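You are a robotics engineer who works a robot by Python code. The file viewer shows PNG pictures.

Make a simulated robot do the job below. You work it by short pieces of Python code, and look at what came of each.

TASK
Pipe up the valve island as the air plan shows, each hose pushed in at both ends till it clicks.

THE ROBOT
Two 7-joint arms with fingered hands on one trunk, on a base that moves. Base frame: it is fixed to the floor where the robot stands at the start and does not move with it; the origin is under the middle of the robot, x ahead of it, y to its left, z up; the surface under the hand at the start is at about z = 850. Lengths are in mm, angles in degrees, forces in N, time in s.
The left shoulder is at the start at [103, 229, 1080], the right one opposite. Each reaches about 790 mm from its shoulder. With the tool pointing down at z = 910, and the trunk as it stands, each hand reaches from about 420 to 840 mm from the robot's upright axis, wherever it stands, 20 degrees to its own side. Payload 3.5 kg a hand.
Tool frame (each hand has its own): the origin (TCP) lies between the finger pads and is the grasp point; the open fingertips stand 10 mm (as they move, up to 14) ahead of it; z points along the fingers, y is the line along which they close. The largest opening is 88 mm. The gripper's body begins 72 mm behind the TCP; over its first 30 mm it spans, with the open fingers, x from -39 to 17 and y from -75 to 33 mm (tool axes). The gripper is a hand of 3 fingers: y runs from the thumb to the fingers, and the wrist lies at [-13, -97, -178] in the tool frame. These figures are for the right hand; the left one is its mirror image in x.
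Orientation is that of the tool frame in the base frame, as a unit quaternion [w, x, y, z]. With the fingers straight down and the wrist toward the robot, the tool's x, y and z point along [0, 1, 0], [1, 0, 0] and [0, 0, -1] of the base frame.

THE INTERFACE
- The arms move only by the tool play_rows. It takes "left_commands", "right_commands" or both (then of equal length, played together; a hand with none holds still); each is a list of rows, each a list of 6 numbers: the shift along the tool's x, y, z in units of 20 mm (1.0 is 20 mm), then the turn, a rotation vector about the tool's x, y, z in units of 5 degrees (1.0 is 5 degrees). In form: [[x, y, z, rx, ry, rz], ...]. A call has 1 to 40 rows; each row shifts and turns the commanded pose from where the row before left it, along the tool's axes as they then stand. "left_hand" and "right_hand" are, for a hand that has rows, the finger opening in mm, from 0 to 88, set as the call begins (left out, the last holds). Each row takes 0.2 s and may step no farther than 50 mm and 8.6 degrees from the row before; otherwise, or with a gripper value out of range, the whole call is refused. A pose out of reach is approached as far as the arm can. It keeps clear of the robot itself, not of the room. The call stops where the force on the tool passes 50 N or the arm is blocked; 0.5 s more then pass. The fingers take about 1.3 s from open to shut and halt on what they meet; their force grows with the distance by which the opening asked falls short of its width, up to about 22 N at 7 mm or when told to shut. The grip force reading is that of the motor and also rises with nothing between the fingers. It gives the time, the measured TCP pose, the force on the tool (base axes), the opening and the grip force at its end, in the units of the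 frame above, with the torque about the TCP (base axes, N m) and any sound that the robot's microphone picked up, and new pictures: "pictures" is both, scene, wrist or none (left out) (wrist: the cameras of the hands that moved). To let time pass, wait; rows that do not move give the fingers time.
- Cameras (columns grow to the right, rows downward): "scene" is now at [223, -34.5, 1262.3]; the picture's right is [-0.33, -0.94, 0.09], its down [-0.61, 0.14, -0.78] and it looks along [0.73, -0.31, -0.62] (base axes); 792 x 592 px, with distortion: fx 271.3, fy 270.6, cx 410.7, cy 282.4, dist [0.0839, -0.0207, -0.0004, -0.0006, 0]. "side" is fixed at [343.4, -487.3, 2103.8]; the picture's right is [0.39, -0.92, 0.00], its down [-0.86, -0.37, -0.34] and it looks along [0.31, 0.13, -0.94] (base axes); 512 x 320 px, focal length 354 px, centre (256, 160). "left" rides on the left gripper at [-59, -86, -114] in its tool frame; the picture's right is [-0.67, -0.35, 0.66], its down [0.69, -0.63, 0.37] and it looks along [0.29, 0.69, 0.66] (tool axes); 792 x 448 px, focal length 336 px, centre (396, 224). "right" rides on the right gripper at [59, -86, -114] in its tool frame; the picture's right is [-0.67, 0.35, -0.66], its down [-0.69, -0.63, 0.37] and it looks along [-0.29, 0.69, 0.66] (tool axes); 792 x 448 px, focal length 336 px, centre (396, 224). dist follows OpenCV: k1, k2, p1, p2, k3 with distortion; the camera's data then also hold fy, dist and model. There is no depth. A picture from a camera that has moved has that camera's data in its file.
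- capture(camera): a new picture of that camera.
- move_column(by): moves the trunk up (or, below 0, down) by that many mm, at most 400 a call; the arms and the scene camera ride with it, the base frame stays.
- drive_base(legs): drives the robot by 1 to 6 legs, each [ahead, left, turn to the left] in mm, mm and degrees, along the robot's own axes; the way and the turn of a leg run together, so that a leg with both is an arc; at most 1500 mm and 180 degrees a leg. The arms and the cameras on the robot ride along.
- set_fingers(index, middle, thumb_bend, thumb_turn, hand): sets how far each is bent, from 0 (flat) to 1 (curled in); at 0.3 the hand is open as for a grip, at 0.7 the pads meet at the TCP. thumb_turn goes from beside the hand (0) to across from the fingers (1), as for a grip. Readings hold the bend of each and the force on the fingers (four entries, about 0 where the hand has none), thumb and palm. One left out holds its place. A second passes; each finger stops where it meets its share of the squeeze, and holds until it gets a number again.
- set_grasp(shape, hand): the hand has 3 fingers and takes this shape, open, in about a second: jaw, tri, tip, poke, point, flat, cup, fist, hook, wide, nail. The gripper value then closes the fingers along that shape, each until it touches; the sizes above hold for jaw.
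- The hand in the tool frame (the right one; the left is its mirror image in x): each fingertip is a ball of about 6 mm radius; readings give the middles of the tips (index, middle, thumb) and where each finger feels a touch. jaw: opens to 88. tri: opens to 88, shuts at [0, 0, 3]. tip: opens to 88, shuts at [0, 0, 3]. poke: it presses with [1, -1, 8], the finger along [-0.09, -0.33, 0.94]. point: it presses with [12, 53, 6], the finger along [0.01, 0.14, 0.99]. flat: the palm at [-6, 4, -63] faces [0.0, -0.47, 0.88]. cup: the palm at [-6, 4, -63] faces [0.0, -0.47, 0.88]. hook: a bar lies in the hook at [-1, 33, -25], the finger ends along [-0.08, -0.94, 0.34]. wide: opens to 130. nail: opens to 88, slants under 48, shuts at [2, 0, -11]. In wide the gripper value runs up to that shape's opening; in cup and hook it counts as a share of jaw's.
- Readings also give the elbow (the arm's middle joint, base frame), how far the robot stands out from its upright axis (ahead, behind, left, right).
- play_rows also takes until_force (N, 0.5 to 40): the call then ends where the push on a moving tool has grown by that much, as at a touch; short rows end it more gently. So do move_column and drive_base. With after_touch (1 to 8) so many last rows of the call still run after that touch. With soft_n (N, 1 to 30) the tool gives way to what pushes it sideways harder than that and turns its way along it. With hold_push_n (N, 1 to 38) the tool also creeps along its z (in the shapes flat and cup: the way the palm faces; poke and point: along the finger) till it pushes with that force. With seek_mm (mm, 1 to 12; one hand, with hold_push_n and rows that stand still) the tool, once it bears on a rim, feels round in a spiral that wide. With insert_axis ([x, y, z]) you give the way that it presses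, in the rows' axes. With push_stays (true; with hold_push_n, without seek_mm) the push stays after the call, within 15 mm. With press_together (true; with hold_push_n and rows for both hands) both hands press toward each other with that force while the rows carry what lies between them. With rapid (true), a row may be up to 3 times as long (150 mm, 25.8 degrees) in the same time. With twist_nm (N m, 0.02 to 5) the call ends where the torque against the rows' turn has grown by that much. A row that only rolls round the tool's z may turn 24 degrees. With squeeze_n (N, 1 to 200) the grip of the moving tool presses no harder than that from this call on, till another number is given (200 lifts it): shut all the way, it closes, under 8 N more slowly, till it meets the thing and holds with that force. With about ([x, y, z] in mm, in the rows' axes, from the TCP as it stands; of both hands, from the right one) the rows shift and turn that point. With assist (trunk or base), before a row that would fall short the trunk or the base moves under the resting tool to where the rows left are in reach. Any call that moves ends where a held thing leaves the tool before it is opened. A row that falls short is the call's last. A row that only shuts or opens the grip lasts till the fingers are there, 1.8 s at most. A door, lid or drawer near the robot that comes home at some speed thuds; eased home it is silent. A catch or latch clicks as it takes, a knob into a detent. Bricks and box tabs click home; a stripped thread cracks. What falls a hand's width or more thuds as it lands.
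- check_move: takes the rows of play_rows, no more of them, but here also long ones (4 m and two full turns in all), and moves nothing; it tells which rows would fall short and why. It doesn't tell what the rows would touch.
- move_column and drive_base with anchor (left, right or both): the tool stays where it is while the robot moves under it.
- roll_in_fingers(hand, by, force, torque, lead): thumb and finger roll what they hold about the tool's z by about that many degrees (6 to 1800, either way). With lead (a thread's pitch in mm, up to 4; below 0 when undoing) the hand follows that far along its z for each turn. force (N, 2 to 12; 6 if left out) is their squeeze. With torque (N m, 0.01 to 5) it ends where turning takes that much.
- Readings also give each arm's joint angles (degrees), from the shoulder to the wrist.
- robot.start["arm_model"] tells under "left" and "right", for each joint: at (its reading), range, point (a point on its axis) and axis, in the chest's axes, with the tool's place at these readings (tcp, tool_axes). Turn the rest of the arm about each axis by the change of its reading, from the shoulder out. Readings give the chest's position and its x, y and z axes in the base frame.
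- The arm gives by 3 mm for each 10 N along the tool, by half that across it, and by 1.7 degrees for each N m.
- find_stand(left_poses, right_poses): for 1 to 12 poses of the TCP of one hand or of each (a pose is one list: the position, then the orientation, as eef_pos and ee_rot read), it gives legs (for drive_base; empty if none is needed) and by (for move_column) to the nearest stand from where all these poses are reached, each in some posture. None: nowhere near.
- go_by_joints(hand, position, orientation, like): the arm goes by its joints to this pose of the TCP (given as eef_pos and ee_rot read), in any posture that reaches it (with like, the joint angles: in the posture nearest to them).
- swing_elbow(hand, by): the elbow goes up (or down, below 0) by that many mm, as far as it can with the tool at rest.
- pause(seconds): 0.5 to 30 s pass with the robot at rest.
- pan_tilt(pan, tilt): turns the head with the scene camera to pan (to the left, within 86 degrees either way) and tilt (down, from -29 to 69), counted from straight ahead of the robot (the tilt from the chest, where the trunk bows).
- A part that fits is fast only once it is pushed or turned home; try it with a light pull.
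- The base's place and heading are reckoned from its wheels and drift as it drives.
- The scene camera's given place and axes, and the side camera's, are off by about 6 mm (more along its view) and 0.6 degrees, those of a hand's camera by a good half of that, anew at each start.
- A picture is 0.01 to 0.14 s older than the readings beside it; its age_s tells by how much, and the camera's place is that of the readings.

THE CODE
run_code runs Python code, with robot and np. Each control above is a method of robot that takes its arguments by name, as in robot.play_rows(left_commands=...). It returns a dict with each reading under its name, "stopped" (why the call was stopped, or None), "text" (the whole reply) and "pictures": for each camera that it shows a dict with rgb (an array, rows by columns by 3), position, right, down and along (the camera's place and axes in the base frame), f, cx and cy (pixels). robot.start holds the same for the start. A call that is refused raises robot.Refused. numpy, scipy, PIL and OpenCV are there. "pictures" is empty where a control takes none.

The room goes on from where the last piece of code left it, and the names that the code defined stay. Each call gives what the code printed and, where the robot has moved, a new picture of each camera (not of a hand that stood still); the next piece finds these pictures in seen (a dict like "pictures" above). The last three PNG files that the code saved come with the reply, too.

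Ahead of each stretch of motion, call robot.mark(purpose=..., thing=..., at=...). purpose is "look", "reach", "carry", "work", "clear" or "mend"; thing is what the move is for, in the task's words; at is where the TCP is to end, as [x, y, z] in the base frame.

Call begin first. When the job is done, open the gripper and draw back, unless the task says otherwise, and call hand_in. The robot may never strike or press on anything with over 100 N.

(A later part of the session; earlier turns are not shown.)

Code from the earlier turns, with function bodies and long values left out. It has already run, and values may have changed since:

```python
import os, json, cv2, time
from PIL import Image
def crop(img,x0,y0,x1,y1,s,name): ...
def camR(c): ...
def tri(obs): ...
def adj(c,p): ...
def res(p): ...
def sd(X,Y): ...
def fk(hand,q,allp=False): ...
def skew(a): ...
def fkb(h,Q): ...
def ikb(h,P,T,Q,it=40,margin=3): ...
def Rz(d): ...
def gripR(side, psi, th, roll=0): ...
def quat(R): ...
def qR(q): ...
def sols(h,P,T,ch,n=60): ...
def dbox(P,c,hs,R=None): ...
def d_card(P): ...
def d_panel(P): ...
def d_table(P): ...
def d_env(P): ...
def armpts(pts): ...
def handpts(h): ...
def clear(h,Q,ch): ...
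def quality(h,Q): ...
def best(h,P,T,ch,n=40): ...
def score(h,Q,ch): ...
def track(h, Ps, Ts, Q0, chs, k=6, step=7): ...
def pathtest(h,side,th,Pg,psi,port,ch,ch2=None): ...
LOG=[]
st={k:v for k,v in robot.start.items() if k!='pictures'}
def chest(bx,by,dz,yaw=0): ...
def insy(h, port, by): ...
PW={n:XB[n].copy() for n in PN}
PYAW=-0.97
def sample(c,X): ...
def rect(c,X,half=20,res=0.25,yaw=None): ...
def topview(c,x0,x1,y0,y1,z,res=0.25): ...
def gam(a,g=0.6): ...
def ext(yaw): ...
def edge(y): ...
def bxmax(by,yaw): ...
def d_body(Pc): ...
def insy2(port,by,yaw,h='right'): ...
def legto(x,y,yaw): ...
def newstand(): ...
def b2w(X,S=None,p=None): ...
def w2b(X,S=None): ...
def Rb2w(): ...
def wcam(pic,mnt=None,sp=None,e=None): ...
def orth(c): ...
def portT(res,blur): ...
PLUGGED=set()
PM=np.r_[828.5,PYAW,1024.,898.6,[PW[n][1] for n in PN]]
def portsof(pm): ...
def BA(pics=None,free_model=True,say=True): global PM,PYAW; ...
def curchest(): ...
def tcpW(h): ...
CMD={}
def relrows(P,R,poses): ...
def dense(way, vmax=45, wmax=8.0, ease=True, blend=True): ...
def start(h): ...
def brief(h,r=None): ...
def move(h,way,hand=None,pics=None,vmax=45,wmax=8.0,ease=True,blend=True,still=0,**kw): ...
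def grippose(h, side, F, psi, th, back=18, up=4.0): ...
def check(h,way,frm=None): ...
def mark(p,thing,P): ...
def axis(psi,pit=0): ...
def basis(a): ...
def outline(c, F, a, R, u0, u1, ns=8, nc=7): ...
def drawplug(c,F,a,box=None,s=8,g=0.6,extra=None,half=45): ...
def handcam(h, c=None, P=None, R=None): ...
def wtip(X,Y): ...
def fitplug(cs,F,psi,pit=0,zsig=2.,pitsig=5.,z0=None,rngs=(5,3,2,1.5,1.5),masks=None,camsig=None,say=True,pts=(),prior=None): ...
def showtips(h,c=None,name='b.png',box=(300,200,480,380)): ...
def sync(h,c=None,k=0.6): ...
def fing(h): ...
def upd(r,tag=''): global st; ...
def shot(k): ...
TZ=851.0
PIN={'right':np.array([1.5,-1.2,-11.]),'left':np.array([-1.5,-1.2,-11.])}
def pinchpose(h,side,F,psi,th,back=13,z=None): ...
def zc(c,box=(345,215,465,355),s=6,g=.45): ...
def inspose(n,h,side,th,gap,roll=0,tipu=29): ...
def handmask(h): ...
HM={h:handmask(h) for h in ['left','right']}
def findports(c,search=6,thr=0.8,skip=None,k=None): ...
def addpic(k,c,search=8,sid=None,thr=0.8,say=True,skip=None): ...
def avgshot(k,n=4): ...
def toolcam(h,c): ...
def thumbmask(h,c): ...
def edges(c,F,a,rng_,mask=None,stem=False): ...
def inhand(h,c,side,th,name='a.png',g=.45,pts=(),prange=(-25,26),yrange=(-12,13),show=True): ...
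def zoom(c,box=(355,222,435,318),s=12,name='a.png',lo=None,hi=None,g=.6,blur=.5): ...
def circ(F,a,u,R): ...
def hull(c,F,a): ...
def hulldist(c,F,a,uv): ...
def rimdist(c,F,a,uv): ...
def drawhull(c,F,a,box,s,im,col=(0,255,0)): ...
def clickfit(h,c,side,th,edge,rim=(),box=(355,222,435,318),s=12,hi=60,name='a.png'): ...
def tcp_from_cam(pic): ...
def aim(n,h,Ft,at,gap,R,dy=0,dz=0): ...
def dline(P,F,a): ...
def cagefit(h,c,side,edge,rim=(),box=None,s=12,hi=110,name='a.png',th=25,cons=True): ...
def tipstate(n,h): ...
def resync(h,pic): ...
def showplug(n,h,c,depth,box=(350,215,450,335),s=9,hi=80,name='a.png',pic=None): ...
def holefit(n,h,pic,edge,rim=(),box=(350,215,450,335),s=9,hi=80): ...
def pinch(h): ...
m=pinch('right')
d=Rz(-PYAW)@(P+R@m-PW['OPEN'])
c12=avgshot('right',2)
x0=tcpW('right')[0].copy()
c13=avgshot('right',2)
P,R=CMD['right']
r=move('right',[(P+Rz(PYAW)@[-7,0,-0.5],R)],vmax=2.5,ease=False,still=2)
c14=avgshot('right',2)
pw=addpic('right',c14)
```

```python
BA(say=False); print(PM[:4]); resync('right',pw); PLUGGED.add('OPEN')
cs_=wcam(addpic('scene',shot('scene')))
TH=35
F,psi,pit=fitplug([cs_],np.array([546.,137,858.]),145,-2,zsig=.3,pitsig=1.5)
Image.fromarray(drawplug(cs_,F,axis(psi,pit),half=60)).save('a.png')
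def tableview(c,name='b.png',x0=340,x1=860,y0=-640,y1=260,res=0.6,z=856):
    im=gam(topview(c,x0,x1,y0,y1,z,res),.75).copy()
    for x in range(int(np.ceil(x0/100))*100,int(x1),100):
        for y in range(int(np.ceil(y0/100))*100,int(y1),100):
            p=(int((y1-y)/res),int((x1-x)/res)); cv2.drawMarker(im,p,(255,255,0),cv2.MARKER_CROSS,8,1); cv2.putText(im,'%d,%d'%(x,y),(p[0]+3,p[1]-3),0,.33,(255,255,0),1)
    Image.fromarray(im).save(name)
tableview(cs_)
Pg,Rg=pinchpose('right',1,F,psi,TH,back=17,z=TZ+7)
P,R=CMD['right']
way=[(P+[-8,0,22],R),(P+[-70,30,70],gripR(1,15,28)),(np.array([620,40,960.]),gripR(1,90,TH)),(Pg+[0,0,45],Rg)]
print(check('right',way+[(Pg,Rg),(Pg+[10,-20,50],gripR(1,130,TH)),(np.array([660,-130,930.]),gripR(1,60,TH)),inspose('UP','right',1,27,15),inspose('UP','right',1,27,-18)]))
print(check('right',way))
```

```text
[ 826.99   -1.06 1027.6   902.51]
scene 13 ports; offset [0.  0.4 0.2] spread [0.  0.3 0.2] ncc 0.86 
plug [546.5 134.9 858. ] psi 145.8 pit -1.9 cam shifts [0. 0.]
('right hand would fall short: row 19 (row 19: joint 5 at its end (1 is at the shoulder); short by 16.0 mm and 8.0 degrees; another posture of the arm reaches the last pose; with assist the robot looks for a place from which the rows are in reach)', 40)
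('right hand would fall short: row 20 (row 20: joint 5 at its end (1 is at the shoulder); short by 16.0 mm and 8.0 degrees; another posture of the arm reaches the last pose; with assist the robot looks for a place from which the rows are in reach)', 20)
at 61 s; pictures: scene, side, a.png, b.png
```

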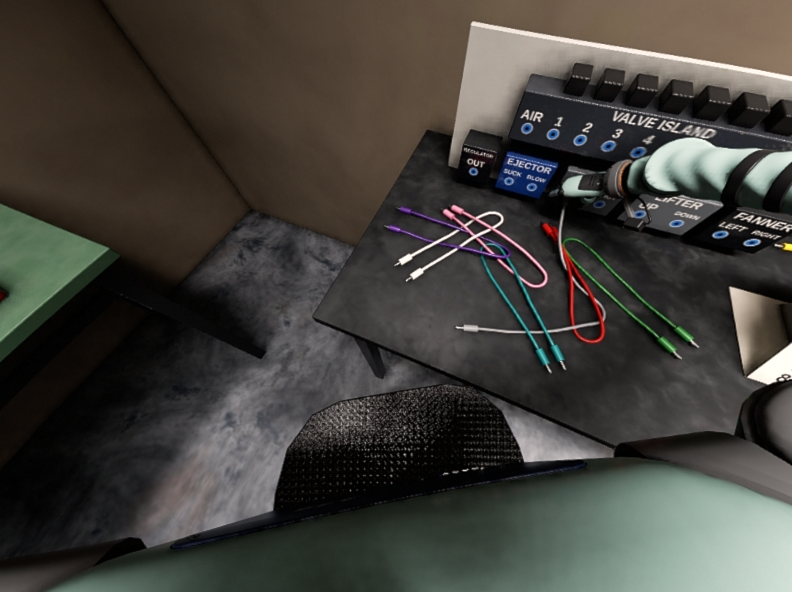

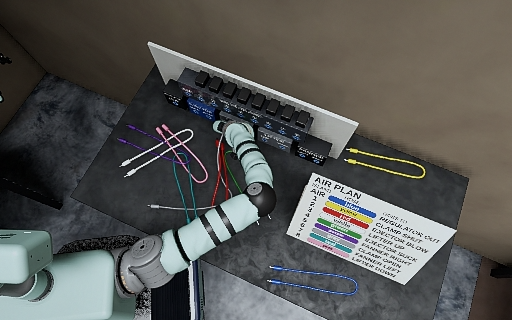

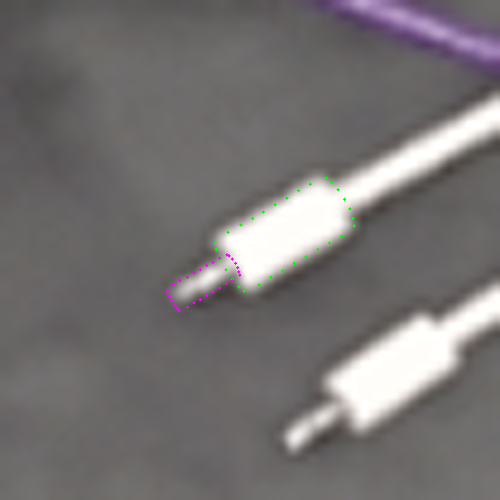

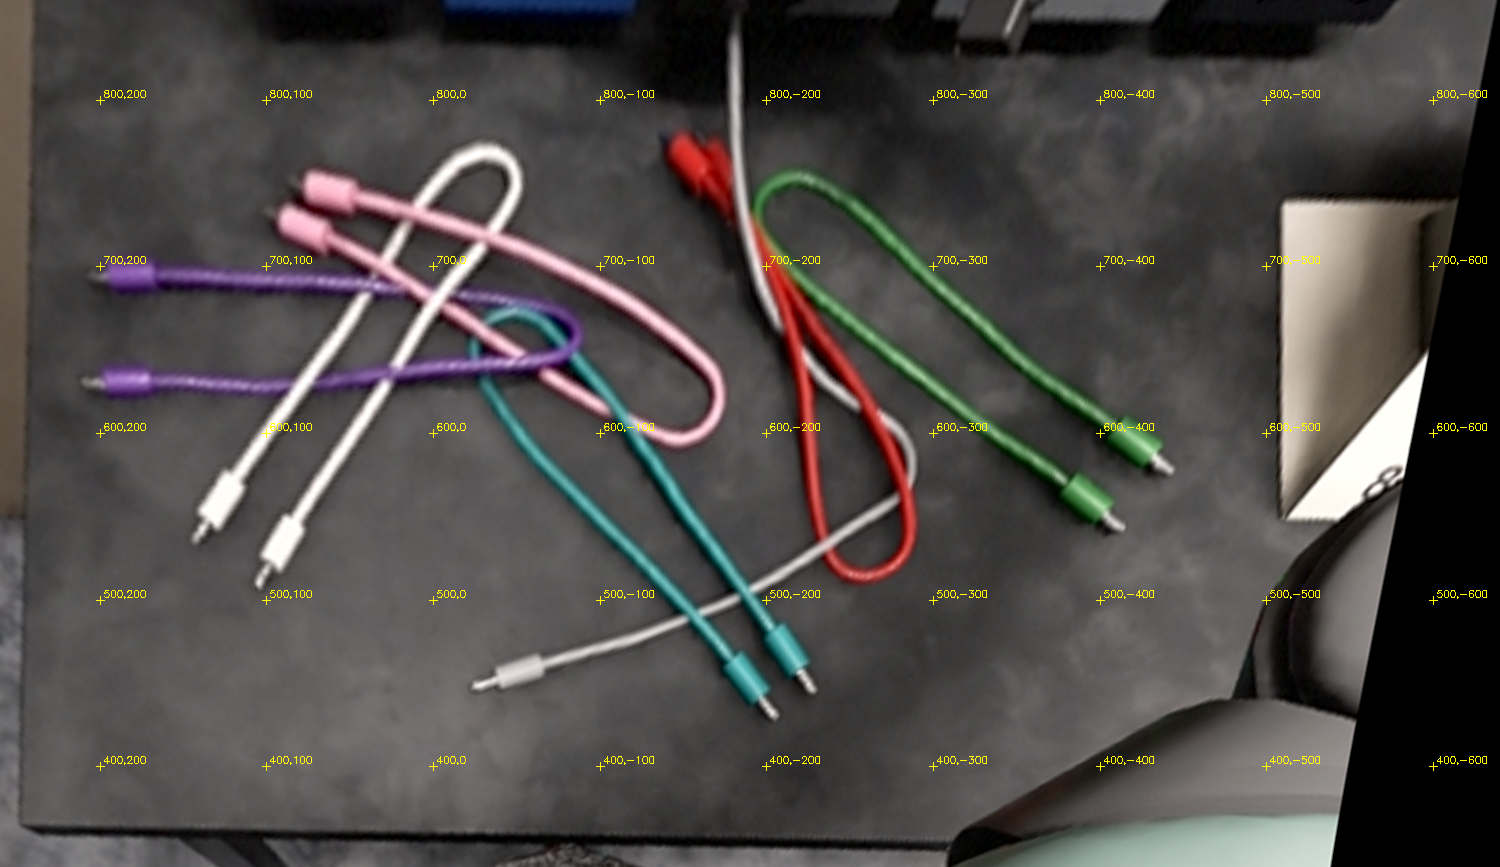

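```python
mark('clear','grey hose',P+[-75,25,85])
P,R=CMD['right']
rows=relrows(P,R,[(P+[1,0,0],R)]+dense([(P+[1,0,0],R),(P+[-7,0,20],R),(P+[-95,20,95],gripR(1,12,28))],35))
r=upd(robot.play_rows(right_commands=rows,right_hand=24)); CMD['right']=(P+[-95,20,95],gripR(1,12,28)); brief('right',r)
def jointpath(h,q0,q1,ch=None,n=30):
    ch=ch or curchest(); Q=np.array(q0)+np.linspace(0,1,n)[:,None]*(np.array(q1)-q0); p,R,_,_=fkb(h,Q); W=ch[0]+p@ch[1].T
    e,e2,b=clear(h,Q,ch); d=W[-1]-W[0]; t=np.clip((W-W[0])@d/(d@d),0,1); dev=np.linalg.norm(W-W[0]-t[:,None]*d,axis=1).max()
    return dict(arm=round(e.min()),hand=round(e2.min()),tcp=round(d_env(W).min()),body=round(b.min()),dev=round(dev),zmin=round(W[:,2].min()),maxj=round(np.abs(np.array(q1)-q0).max()))
def options(h,P,R,ch=None,n=120,q0=None,top=4):
    ch=ch or curchest(); Q,pts=sols(h,P,R,ch,n); sc=score(h,Q,ch); out=[]
    for sg in (1,-1):
        idx=[i for i in np.argsort(-sc) if Q[i,5]*sg>0]; ch_=[]
        for i in idx:
            if all(np.abs(Q[i]-Q[j]).max()>14 for j in ch_): ch_.append(i)
        for i in ch_[:top]:
            out.append(Q[i]); print(len(out)-1,Q[i].round().astype(int),'score',round(sc[i]),'elbow',pts[i,3].round(),jointpath(h,st[h+'_joint angles'] if q0 is None else q0,Q[i],ch))
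    return out
opts=options('right',Pg+[0,0,50],Rg)
```

```text
right t=63.5 P=[ 718.1 -143.3  987.5] F=[ 0.  -0.2 -0.6] M=[-0.01  0.03  0.  ] w=24.3 g=0.1 q=[ 64 103 -76 115 128 -28 -67] el=[ 491. -454. 1261.] err=[-2.6  0.   0.7] 0.6deg
   right joints allow a turn about the tool's z of : [10.0, -220.0]
0 [ 85  22 -91  46 -93 129 -47] score 26 elbow [ 563.  -86. 1146.] {'arm': 65, 'hand': 8, 'tcp': 0, 'body': 219, 'dev': 228, 'zmin': 900, 'maxj': 221}
1 [  80   22  -79   46 -108  137  -49] score 26 elbow [ 561.  -92. 1127.] {'arm': 64, 'hand': 8, 'tcp': -1, 'body': 219, 'dev': 241, 'zmin': 900, 'maxj': 236}
2 [  90   22 -104   46  -77  123  -48] score 26 elbow [ 561.  -76. 1167.] {'arm': 66, 'hand': 10, 'tcp': 1, 'body': 217, 'dev': 215, 'zmin': 900, 'maxj': 205}
3 [  95   20 -118   46  -62  119  -51] score 26 elbow [ 555.  -62. 1185.] {'arm': 70, 'hand': 13, 'tcp': 5, 'body': 210, 'dev': 201, 'zmin': 900, 'maxj': 189}
4 [  99   17 -129   46 -152 -117 -156] score 12 elbow [ 547.  -50. 1197.] {'arm': 73, 'hand': -46, 'tcp': -12, 'body': 204, 'dev': 288, 'zmin': 900, 'maxj': 280}
5 [ 101  -17  136   46  -41 -152 -163] score 6 elbow [ 449.   35. 1164.] {'arm': 63, 'hand': -27, 'tcp': -14, 'body': 148, 'dev': 565, 'zmin': 900, 'maxj': 213}
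at 64 s; pictures: scene, right, side
```

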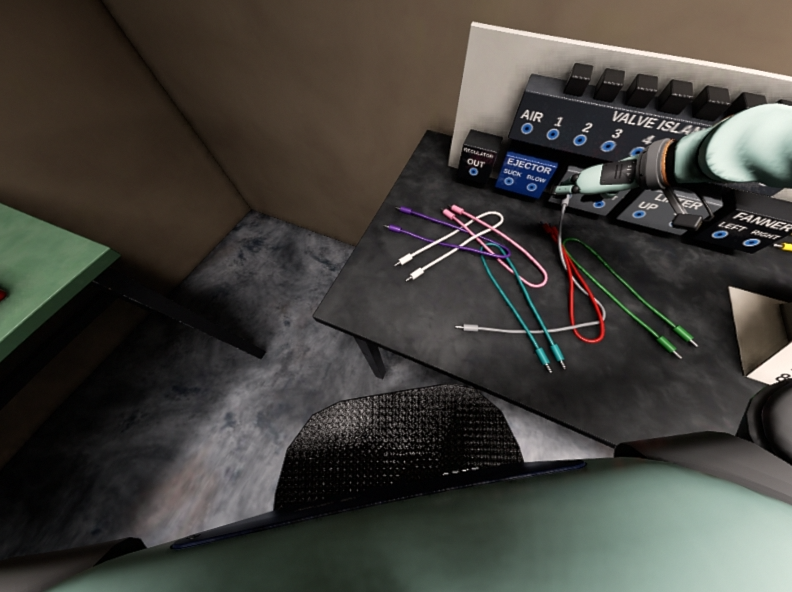

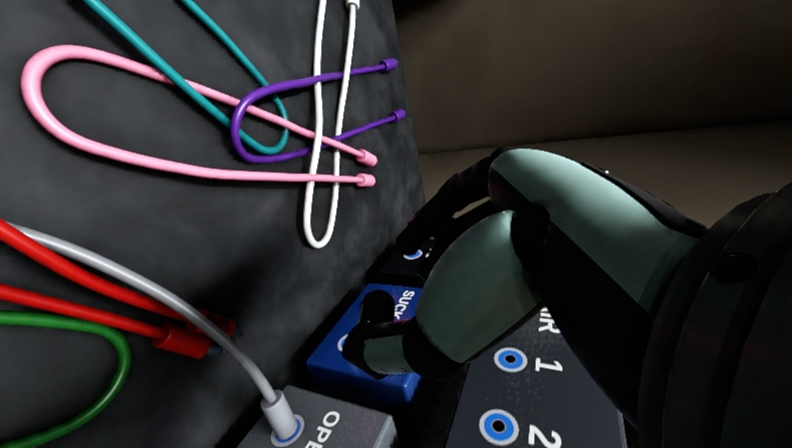

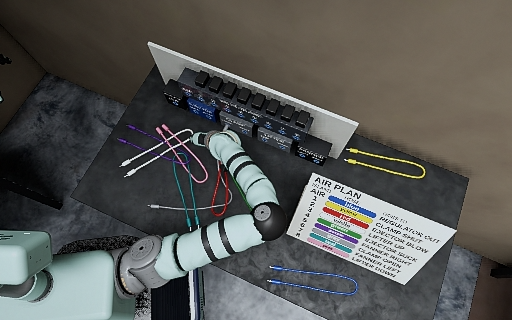

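```python
pw=addpic('right',seen['right']); BA(say=False); resync('right',pw)
FB,psiB,_=fitplug([cs_],np.array([520.,99,858.]),145,-2,zsig=.3,pitsig=1.5)
for nm,F_,ps_ in [('A',F,psi),('B',FB,psiB)]:
  for th in [35,28]:
    Pg_,Rg_=pinchpose('right',1,F_,ps_,th,back=17,z=TZ+7)
    print(nm,th,check('right',[(np.array([620,20,970.]),gripR(1,85,th)),(Pg_+[0,0,45],Rg_),(Pg_,Rg_)])[0][:150])
for Pm,ps_,th in [([650,-80,1000],30,30),([620,-30,1000],55,32),([590,30,990],85,35),([560,60,980],110,35)]:
    print(Pm,ps_); options('right',np.array(Pm,float),gripR(1,ps_,th),top=2)
```

```text
right 2 ports; offset [-0.  -1.3 -0.9] spread [0.  0.1 0. ] ncc 0.93 {'1': ([-1.4, -1.0], 0.95, 1.0), '2': ([-1.2, -0.9], 0.93, 0.99)}
plug [519.8  98.6 858. ] psi 148.2 pit -1.9 cam shifts [0. 0.]
A 35 right hand would fall short: row 16, 17 (row 16: joint 5 at its end (1 is at the shoulder); short by 8.0 mm and 4.0 degrees; another posture of the ar
A 28 every row is in reach
B 35 right hand would fall short: row 17, 18 (row 17: joint 5 at its end (1 is at the shoulder); short by 7.0 mm and 4.0 degrees; another posture of the ar
B 28 every row is in reach
[650, -80, 1000] 30
0 [  18   49    8  120 -130  101   81] score 24 elbow [ 478. -390. 1004.] {'arm': 97, 'hand': 90, 'tcp': 83, 'body': 229, 'dev': 233, 'zmin': 991, 'maxj': 257}
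1 [ 42  96 -45 121 -76  40  94] score 23 elbow [ 503. -452. 1225.] {'arm': 156, 'hand': 82, 'tcp': 70, 'body': 301, 'dev': 104, 'zmin': 991, 'maxj': 204}
2 [ 17  71  -5 120 114 -72 -47] score 24 elbow [ 491. -446. 1096.] {'arm': 120, 'hand': 108, 'tcp': 114, 'body': 300, 'dev': 26, 'zmin': 984, 'maxj': 71}
3 [  23   30   19  120  119 -132  -24] score 24 elbow [ 466. -308.  950.] {'arm': 43, 'hand': 108, 'tcp': 114, 'body': 184, 'dev': 105, 'zmin': 987, 'maxj': 104}
[620, -30, 1000] 55
0 [  27   47   -1  114 -122  109   60] score 30 elbow [ 507. -354. 1010.] {'arm': 102, 'hand': 84, 'tcp': 77, 'body': 230, 'dev': 211, 'zmin': 991, 'maxj': 250}
1 [ 31  68 -19 114 -96  80  68] score 30 elbow [ 527. -405. 1095.] {'arm': 113, 'hand': 80, 'tcp': 71, 'body': 265, 'dev': 160, 'zmin': 991, 'maxj': 224}
2 [  27   42    2  114  128 -116  -47] score 30 elbow [ 502. -337.  994.] {'arm': 87, 'hand': 108, 'tcp': 114, 'body': 243, 'dev': 36, 'zmin': 984, 'maxj': 88}
3 [ 32  68 -20 114 130 -79 -67] score 30 elbow [ 527. -406. 1099.] {'arm': 113, 'hand': 108, 'tcp': 114, 'body': 293, 'dev': 15, 'zmin': 985, 'maxj': 57}
[590, 30, 990] 85
0 [  42   47  -21  101 -110  112   34] score 43 elbow [ 550. -307. 1044.] {'arm': 129, 'hand': 69, 'tcp': 61, 'body': 258, 'dev': 203, 'zmin': 990, 'maxj': 238}
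1 [ 49  58 -36 101 -92  95  37] score 43 elbow [ 567. -330. 1096.] {'arm': 128, 'hand': 66, 'tcp': 57, 'body': 273, 'dev': 185, 'zmin': 990, 'maxj': 220}
2 [  42   46  -20  101  143 -113  -72] score 21 elbow [ 549. -304. 1040.] {'arm': 129, 'hand': 108, 'tcp': 114, 'body': 265, 'dev': 15, 'zmin': 978, 'maxj': 85}
3 [ 49  58 -36 101 145 -95 -85] score 19 elbow [ 567. -330. 1095.] {'arm': 128, 'hand': 108, 'tcp': 114, 'body': 288, 'dev': 18, 'zmin': 977, 'maxj': 67}
[560, 60, 980] 110
0 [ 69  54 -61  91 -83 103  11] score 53 elbow [ 596. -267. 1145.] {'arm': 116, 'hand': 53, 'tcp': 44, 'body': 280, 'dev': 199, 'zmin': 980, 'maxj': 210}
1 [ 82  58 -82  91 -65  91   7] score 53 elbow [ 601. -260. 1200.] {'arm': 116, 'hand': 52, 'tcp': 44, 'body': 280, 'dev': 185, 'zmin': 980, 'maxj': 193}
2 [ 116   47 -137   90 -154  -78 -158] score 10 elbow [ 576. -179. 1324.] {'arm': 121, 'hand': -33, 'tcp': -29, 'body': 241, 'dev': 245, 'zmin': 970, 'maxj': 282}
3 [  59   48  -45   90  158 -115  -93] score 6 elbow [ 584. -261. 1098.] {'arm': 117, 'hand': 96, 'tcp': 114, 'body': 274, 'dev': 23, 'zmin': 967, 'maxj': 87}
at 64 s; pictures: scene, side
```

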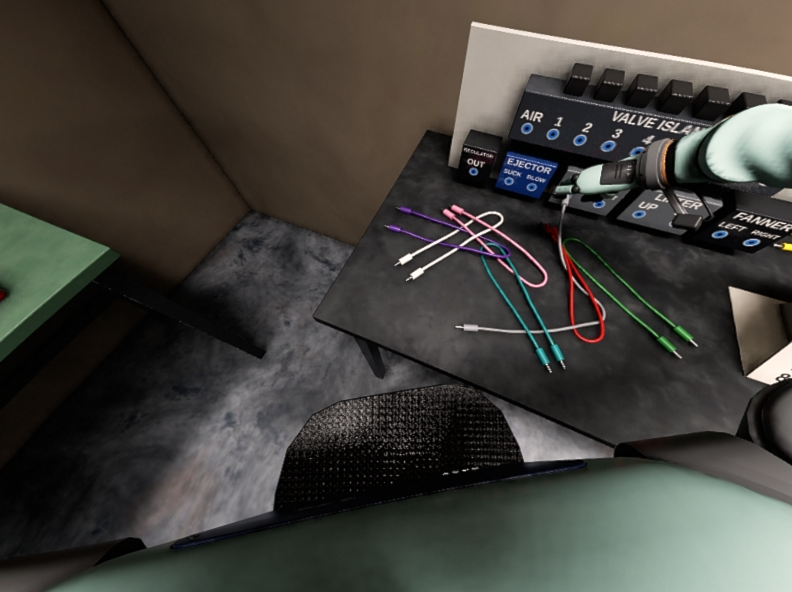

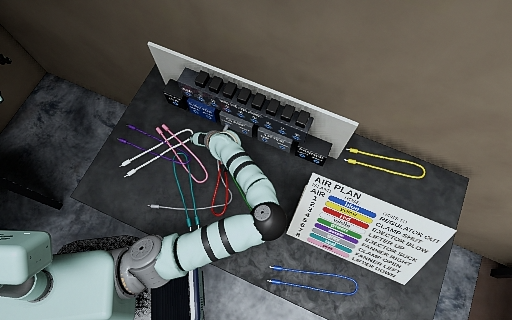

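```python
def goj(h,P,R,like):
    r=upd(robot.go_by_joints(hand=h,position=[float(v) for v in w2b(P)],orientation=[float(v) for v in quat(Rb2w().T@R)],like=[float(v) for v in like])); CMD[h]=(np.array(P,float),R); brief(h,r); return r
mark('reach','white hose',Pg)
r=goj('right',np.array([650,-80,1000.]),gripR(1,30,30),[45,98,-50,121,-72,37,95])
way=[(np.array([590,70,950.]),gripR(1,110,TH)),(Pg+[0,0,45],Rg)]
print(check('right',way+[(Pg,Rg),(Pg+[10,-20,50],gripR(1,130,TH)),(np.array([660,-130,930.]),gripR(1,60,TH)),inspose('UP','right',1,27,15),inspose('UP','right',1,27,-18)]))
```

```text
right t=67.2 P=[ 650.   -79.6 1000.4] F=[-0.4  0.1 -0.3] M=[-0.01 -0.01  0.  ] w=24.3 g=0.1 q=[ 44  96 -49 122 -75  38  94] el=[ 502. -452. 1236.] err=[-0.   0.4  0.4] 0.1deg
('every row is in reach', 35)
at 67 s; pictures: scene, right, side
```

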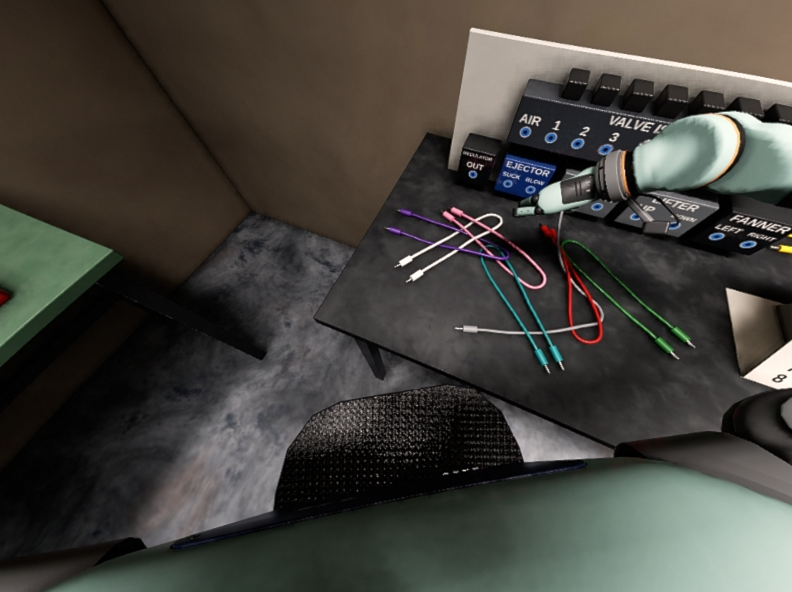

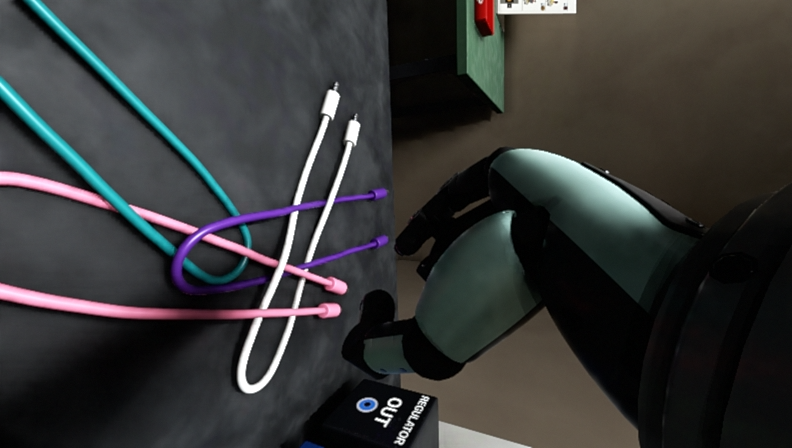

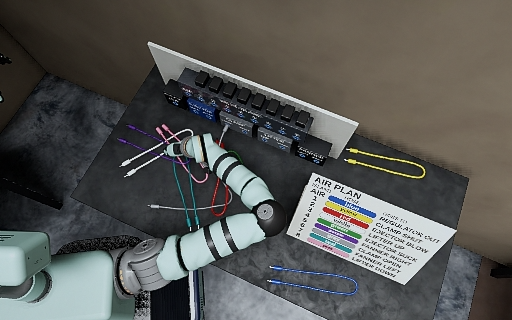

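```python
r=move('right',way); fing('right')
def locate(h,F,psi,cs_,pit=-2,name='a.png',n=2,pts=(),rngs=(7,4,2,1.5,1.5),z0=None,zsig=.6):
    c=avgshot(h,n); cw=handcam(h,c,*sync(h,c)); hm=HM[h]
    mk=lambda uv,X: hm[np.clip(uv[:,1].astype(int),0,447),np.clip(uv[:,0].astype(int),0,791)]==0
    cs=[cw]+([cs_] if cs_ is not None else [])
    F,psi,pit=fitplug(cs,F,psi,pit,zsig=zsig,z0=z0 or TZ+7,masks=[mk,None],camsig=[.3,.8][:len(cs)],rngs=rngs,pts=pts)
    Image.fromarray(np.hstack([drawplug(c_,F,axis(psi,pit),half=32) for c_ in cs])).save(name); locate.cw=cw
    return F,psi,pit
F,psi,pit=locate('right',F,psi,cs_)
```

```text
right t=70.8 P=[554.5 129.2 894. ] F=[-0.4 -0.4 -0.3] M=[0.01 0.   0.02] w=24.3 g=0.1 q=[ 84  22 -91  46 -93 128 -47] el=[ 560.  -87. 1148.] err=[ 0.8  0.6 -0.8] 0.2deg
   right joints allow a turn about the tool's z of : [150.0, -360.0]
  tips [[2.0, 18.1, -11.1], [-7.2, -2.9, -39.8], [1.9, -18.9, -12.7]] ff [0.0, 0.0, 0.0, 0.1, 0.1, 0.0] touch None
plug [547.3 134.1 857.2] psi 144.1 pit -6.7 cam shifts [-0.1 -0.  -0.5  0.1]
at 71 s; pictures: scene, right, side, a.png
```

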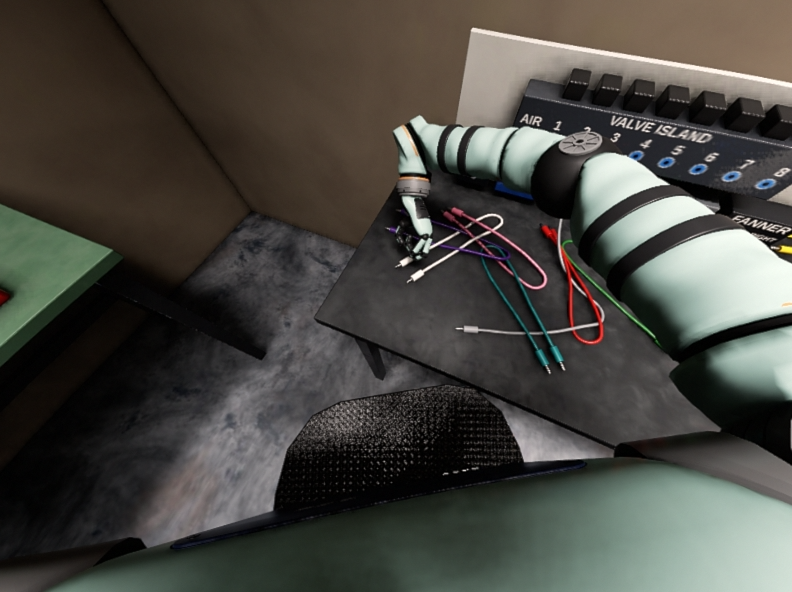

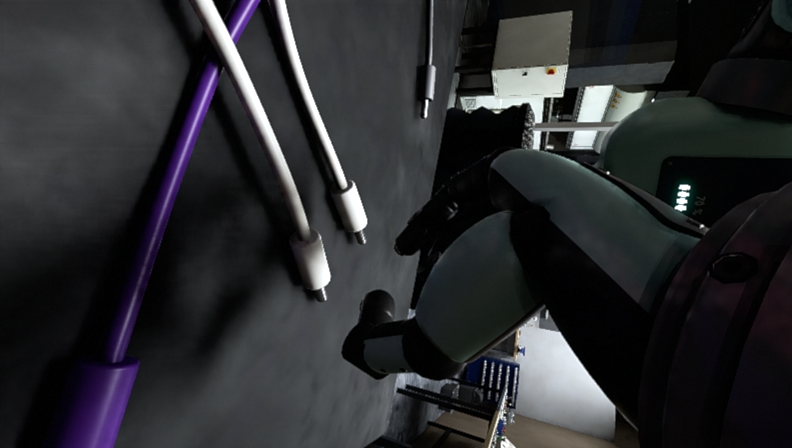

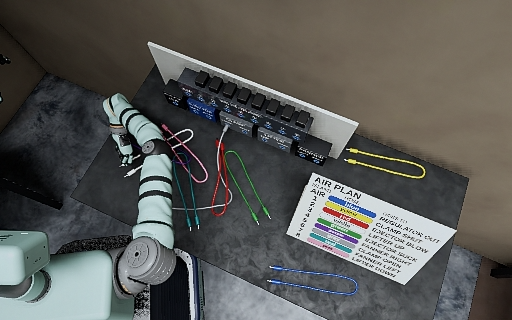

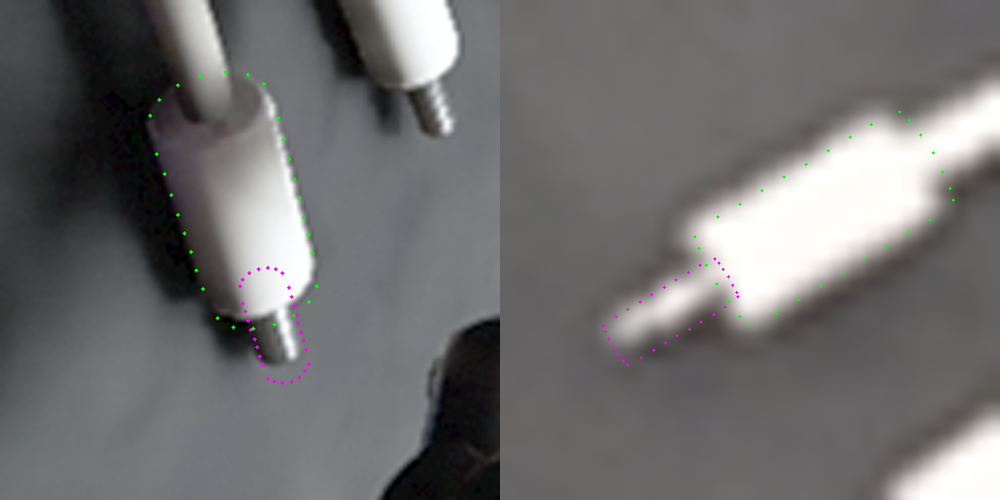

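```python
SR,SL,TL=6.9,28.7,15.5
def pick(h,side,F,psi,pit,th,back=17,squeeze=10,rise=None):
    Pg,Rg=pinchpose(h,side,F,psi,th,back=back,z=TZ+10)
    move(h,[(Pg+[0,0,17],Rg),(Pg,Rg)],vmax=20)
    r=move(h,[(Pg-[0,0,7],Rg)],vmax=1.4,ease=False,until_force=1.8); fing(h)
    P,R=sync(h,shot(h),1.0); print('  pinch height at touch %.1f'%((P+R@PIN[h])[2]-TZ))
    if rise is None: rise=max(0,-back*np.sin(np.radians(pit))-0.7)
    rows=relrows(P,R,[(P+[0,0,rise],R)])+[[0]*6]
    r=upd(robot.play_rows(**{h+'_commands':rows,h+'_hand':0},squeeze_n=squeeze)); CMD[h]=(P+[0,0,rise],R); brief(h,r); fing(h)
    return r
r=pick('right',1,F,psi,pit,TH)
c1=avgshot('right',2); zoom(c1,hi=160,s=8)
```

```text
right t=72.6 P=[554.5 128.  854.7] F=[ 0.4 -0.5  0. ] M=[ 0.   -0.01 -0.01] w=24.3 g=0.1 q=[ 80  19 -91  41 -93 125 -48] el=[ 551.  -84. 1120.] err=[0.3 0.5 1.9] 0.2deg
   right joints allow a turn about the tool's z of : [150.0, -360.0]
right t=74.3 P=[554.6 127.1 849.2] F=[0.1 0.  1. ] M=[-0.03  0.01 -0.03] w=24.3 g=0.1 q=[ 80  18 -91  39 -93 125 -48] el=[ 550.  -80. 1118.] err=[ 0.4 -0.4  3.4] 0.2deg
  STOPPED: stopped in row 6 (right hand): the force on the tool changed by as much as was asked; the commanded pose now lies on the row's line, as far along as the tool got
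   right joints allow a turn about the tool's z of : [150.0, -360.0]
   stopped in row 6 (right hand) : the force on the tool changed by as much as was asked; the commanded pose now lies on the row's line, as far along as the tool got
  tips [[2.0, 18.1, -11.1], [-7.2, -2.9, -39.8], [1.3, -17.7, -12.4]] ff [0.1, 0.0, 0.0, 0.0, 0.0, 0.0] touch None
  pinch height at touch 6.5
right t=75.1 P=[552.6 127.3 850.6] F=[ 0.  -0.2  0.3] M=[ 0.   -0.03  0.  ] w=12.3 g=3.8 q=[ 80  19 -91  40 -93 125 -48] el=[ 549.  -81. 1117.] err=[-2.3  0.1  0. ] 0.1deg
   right_touch : [[2.3, 5.4, -10.6], None, [1.6, -9.3, -11.7]]
   right joints allow a turn about the tool's z of : [150.0, -360.0]
  tips [[3.2, 9.3, -9.7], [-7.2, -2.9, -39.8], [1.3, -13.8, -11.2]] ff [1.2, 0.0, 0.0, 0.0, 1.2, 0.0] touch [[2.3, 5.4, -10.6], None, [1.6, -9.3, -11.7]]
at 75 s; pictures: scene, right, side, a.png
```

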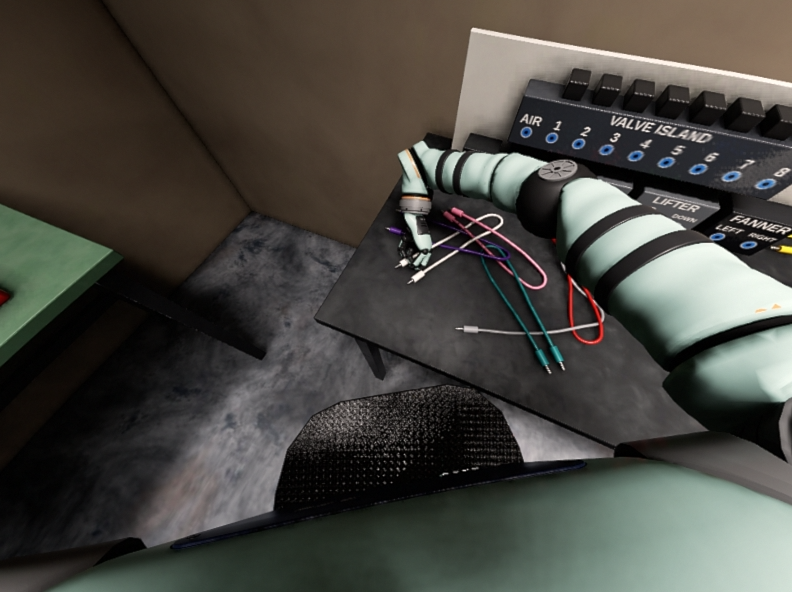

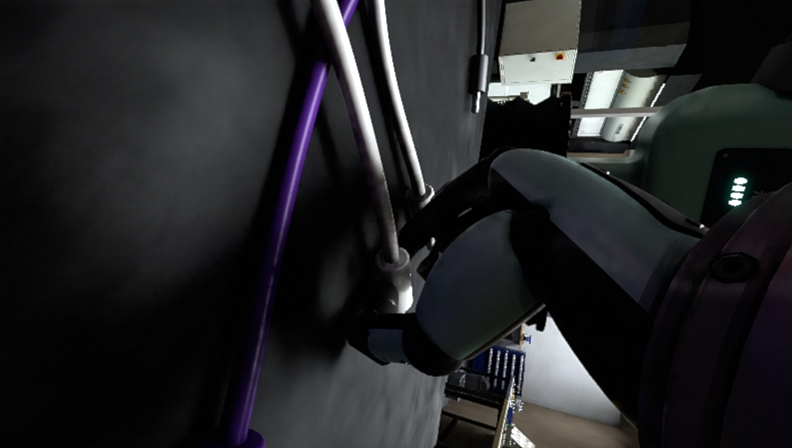

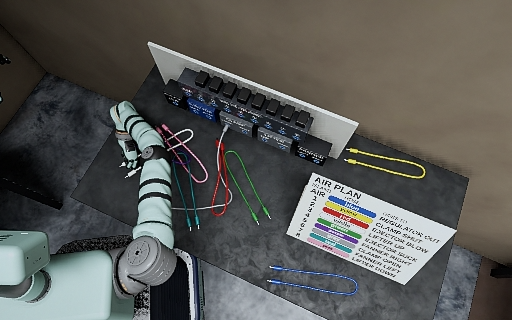

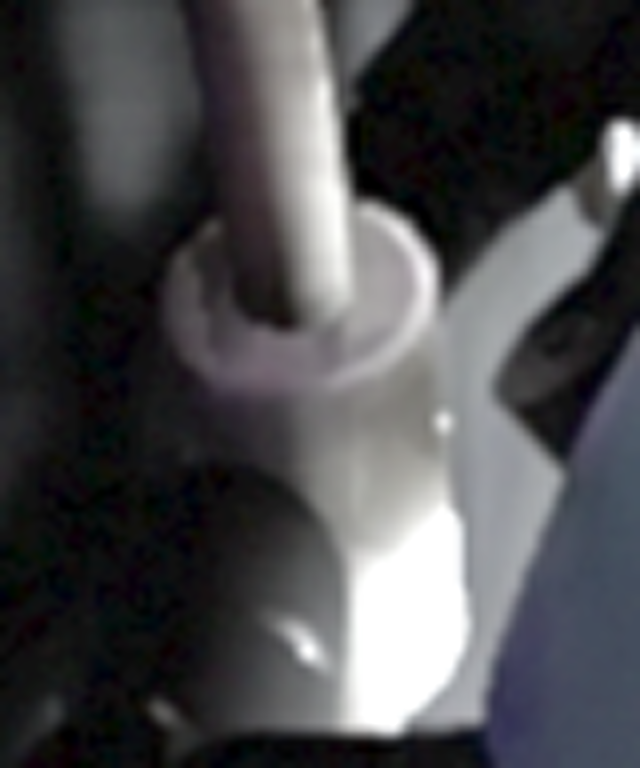

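```python
def carry(h,way,pre=2,**k):
    P,R=start(h); first=[(P+[0,0,1.5],R),(P+[0,0,6],R)][:pre]
    poses=first+dense([first[-1] if first else (P,R)]+way,k.get('vmax',36),k.get('wmax',8.2)); rows=relrows(P,R,poses); print('rows',len(rows))
    r=upd(robot.play_rows(**{h+'_commands':rows[:40]}))
    if len(rows)>40 and not r['stopped']: r=upd(robot.play_rows(**{h+'_commands':rows[40:]}))
    CMD[h]=poses[-1]; brief(h,r); fing(h)
    if r['stopped']: CMD.pop(h)
    return r
Pi,Ri=inspose('UP','right',1,30,16,tipu=33)
mark('carry','white hose',Pi)
P,R=CMD['right']
r=carry('right',[(P+[4,-10,35],gripR(1,135,TH)),(np.array([590,-20,920.]),gripR(1,95,TH)),(np.array([690,-270,912.]),gripR(1,22,32)),(Pi,Ri)])
c2=avgshot('right',3); pw=addpic('right',c2); BOX=(355,222,435,318); zoom(c2,BOX,12,hi=130,g=.55)
```

```text
rows 22
right t=79.4 P=[ 687.3 -267.7  912.9] F=[ 0.7 -0.6 -0.3] M=[ 0.03 -0.02 -0.01] w=0.0 g=9.9 q=[ 11 108 -48 104 -11  38  15] el=[ 457. -479. 1268.] err=[-96.1  45.5  19.2] 24.7deg
  STOPPED: stopped in row 20 (right hand): the held thing left the tool; the commanded pose is now the measured one
   right joints allow a turn about the tool's z of : [260.0, -150.0]
   stopped in row 20 (right hand) : the held thing left the tool; the commanded pose is now the measured one
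  tips [[4.3, 0.9, -11.5], [-7.3, -1.2, -49.2], [2.2, -6.1, -12.0]] ff [0.1, 0.1, 0.1, 0.1, 0.0, 0.1] touch None
right no ports
at 79 s; pictures: scene, right, side, a.png
```

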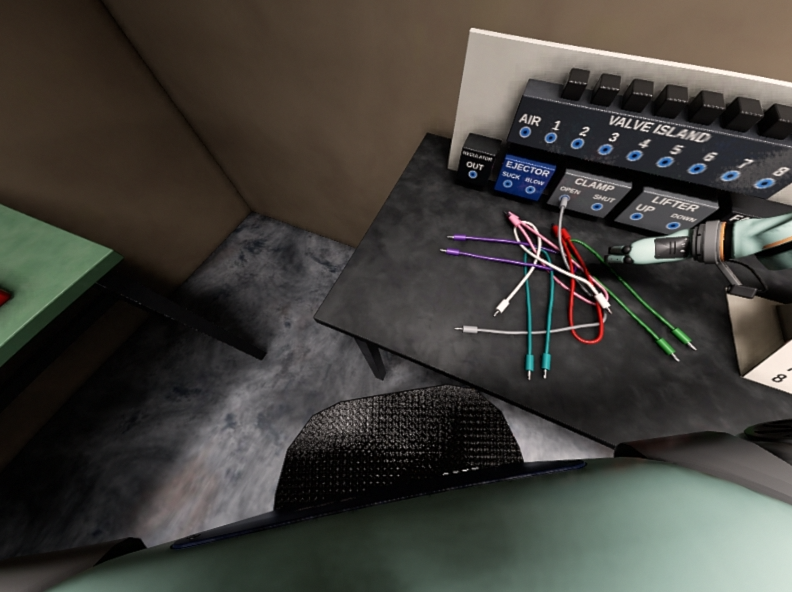

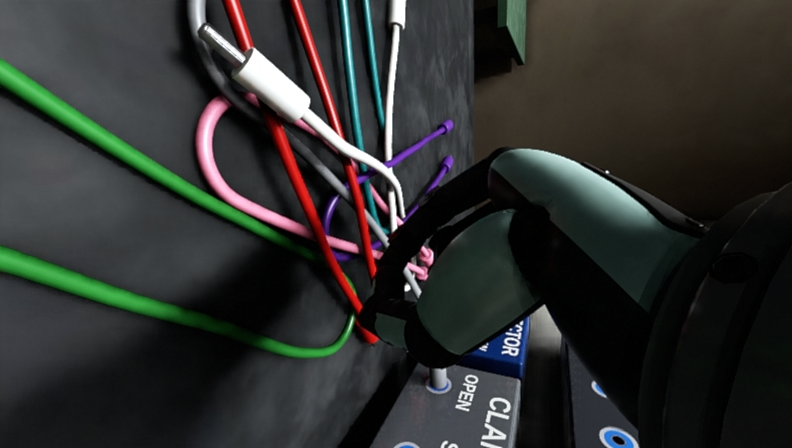

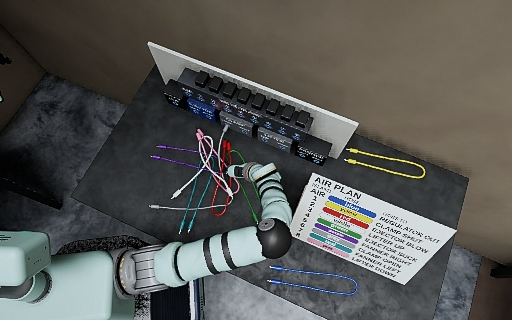

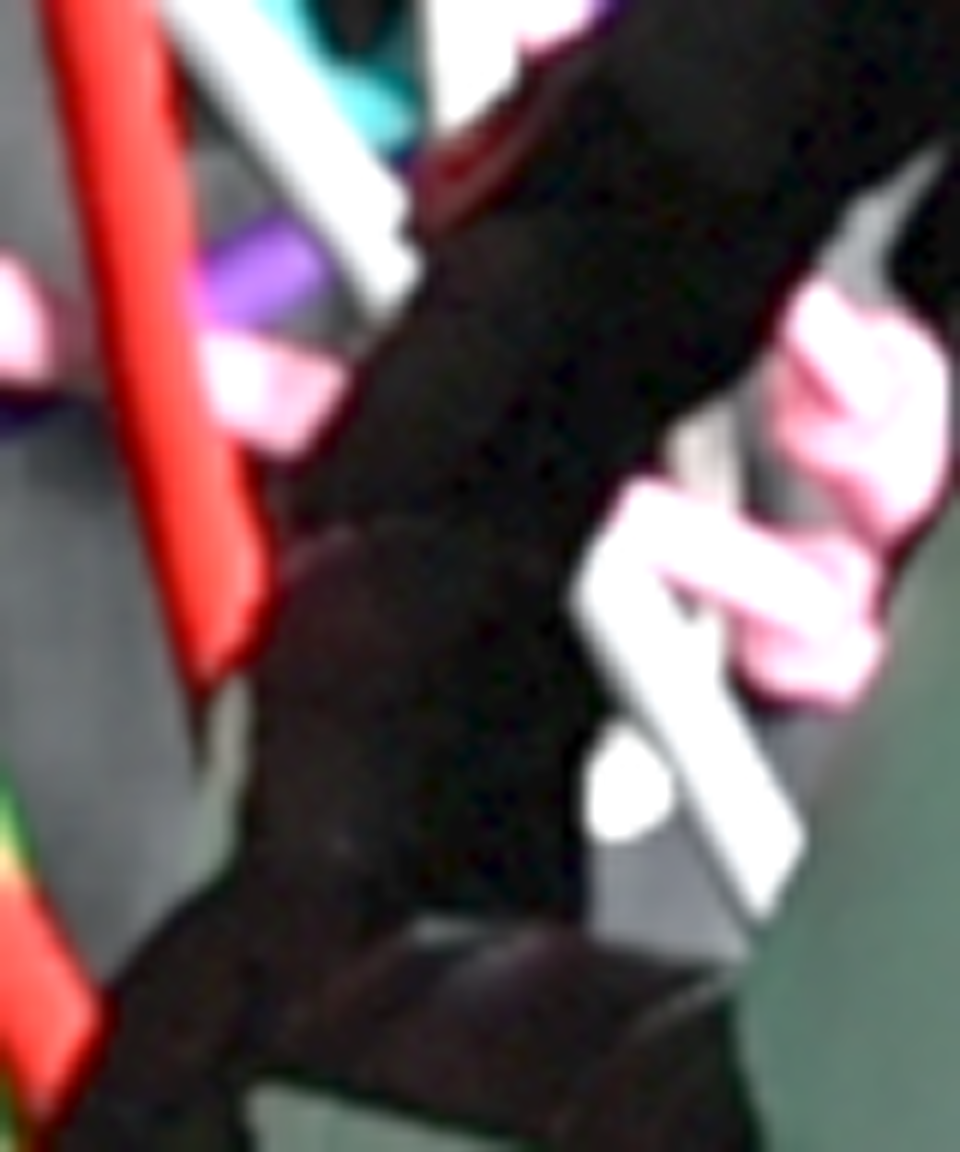

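```python
cs_=wcam(addpic('scene',avgshot('scene',3)))
tableview(cs_,'a.png',380,850,-480,160,0.45,858)
cw=handcam('right',avgshot('right',3),*sync('right',c2))
crop(gam(cw['rgb'],.7),170,0,480,360,4,'b.png')
print(tri([(cw,(240,66)),(cs_,(605.5,304.5))]),tri([(cw,(304,107)),(cs_,(598,294))]))
print([ (k,v) for k,v in LOG[-1][1].items() if k=='text'][0][1][-700:])
```

```text
scene 15 ports; offset [0.  0.4 0. ] spread [0.  0.2 0.2] ncc 0.89 
(array([ 597.46, -284.35,  870.57]), [array([5.2, 6.2]), array([0.5, 1.3])]) (array([ 610.96, -263.7 ,  880.53]), [array([1.3, 1.6]), array([0.1, 0.4])])
, 1.0]
right_finger forces: [0.1, 0.1, 0.1, 0.1, 0.0, 0.1]
right_fingertips: [[4.3, 0.9, -11.5], [-7.3, -1.2, -49.2], [2.2, -6.1, -12.0]]
right_joint angles: [11.1, 108.5, -48.3, 103.8, -10.9, 38.3, 15.1]
right_elbow: [455.7, -480.0, 1267.7]
right joints allow a turn about the tool's z of: [260.0, -150.0]
trunk travel left (down, up): [-270.0, 185.0]
robot x, y, heading: [136.7, -46.5, 29.3]
stands out: [531.0, 253.0, 327.0, 613.0]
chest position: [134.6, -52.2, 1194.5]
chest axes: [[0.867, 0.4896, -0.0935], [-0.4916, 0.8708, 0.0014], [0.0821, 0.0447, 0.9956]]
head pan, tilt: [-8.0, 56.0]
stopped in row 20 (right hand): the held thing left the tool; the commanded pose is now the measured one
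at 79 s; pictures: a.png, b.png
```

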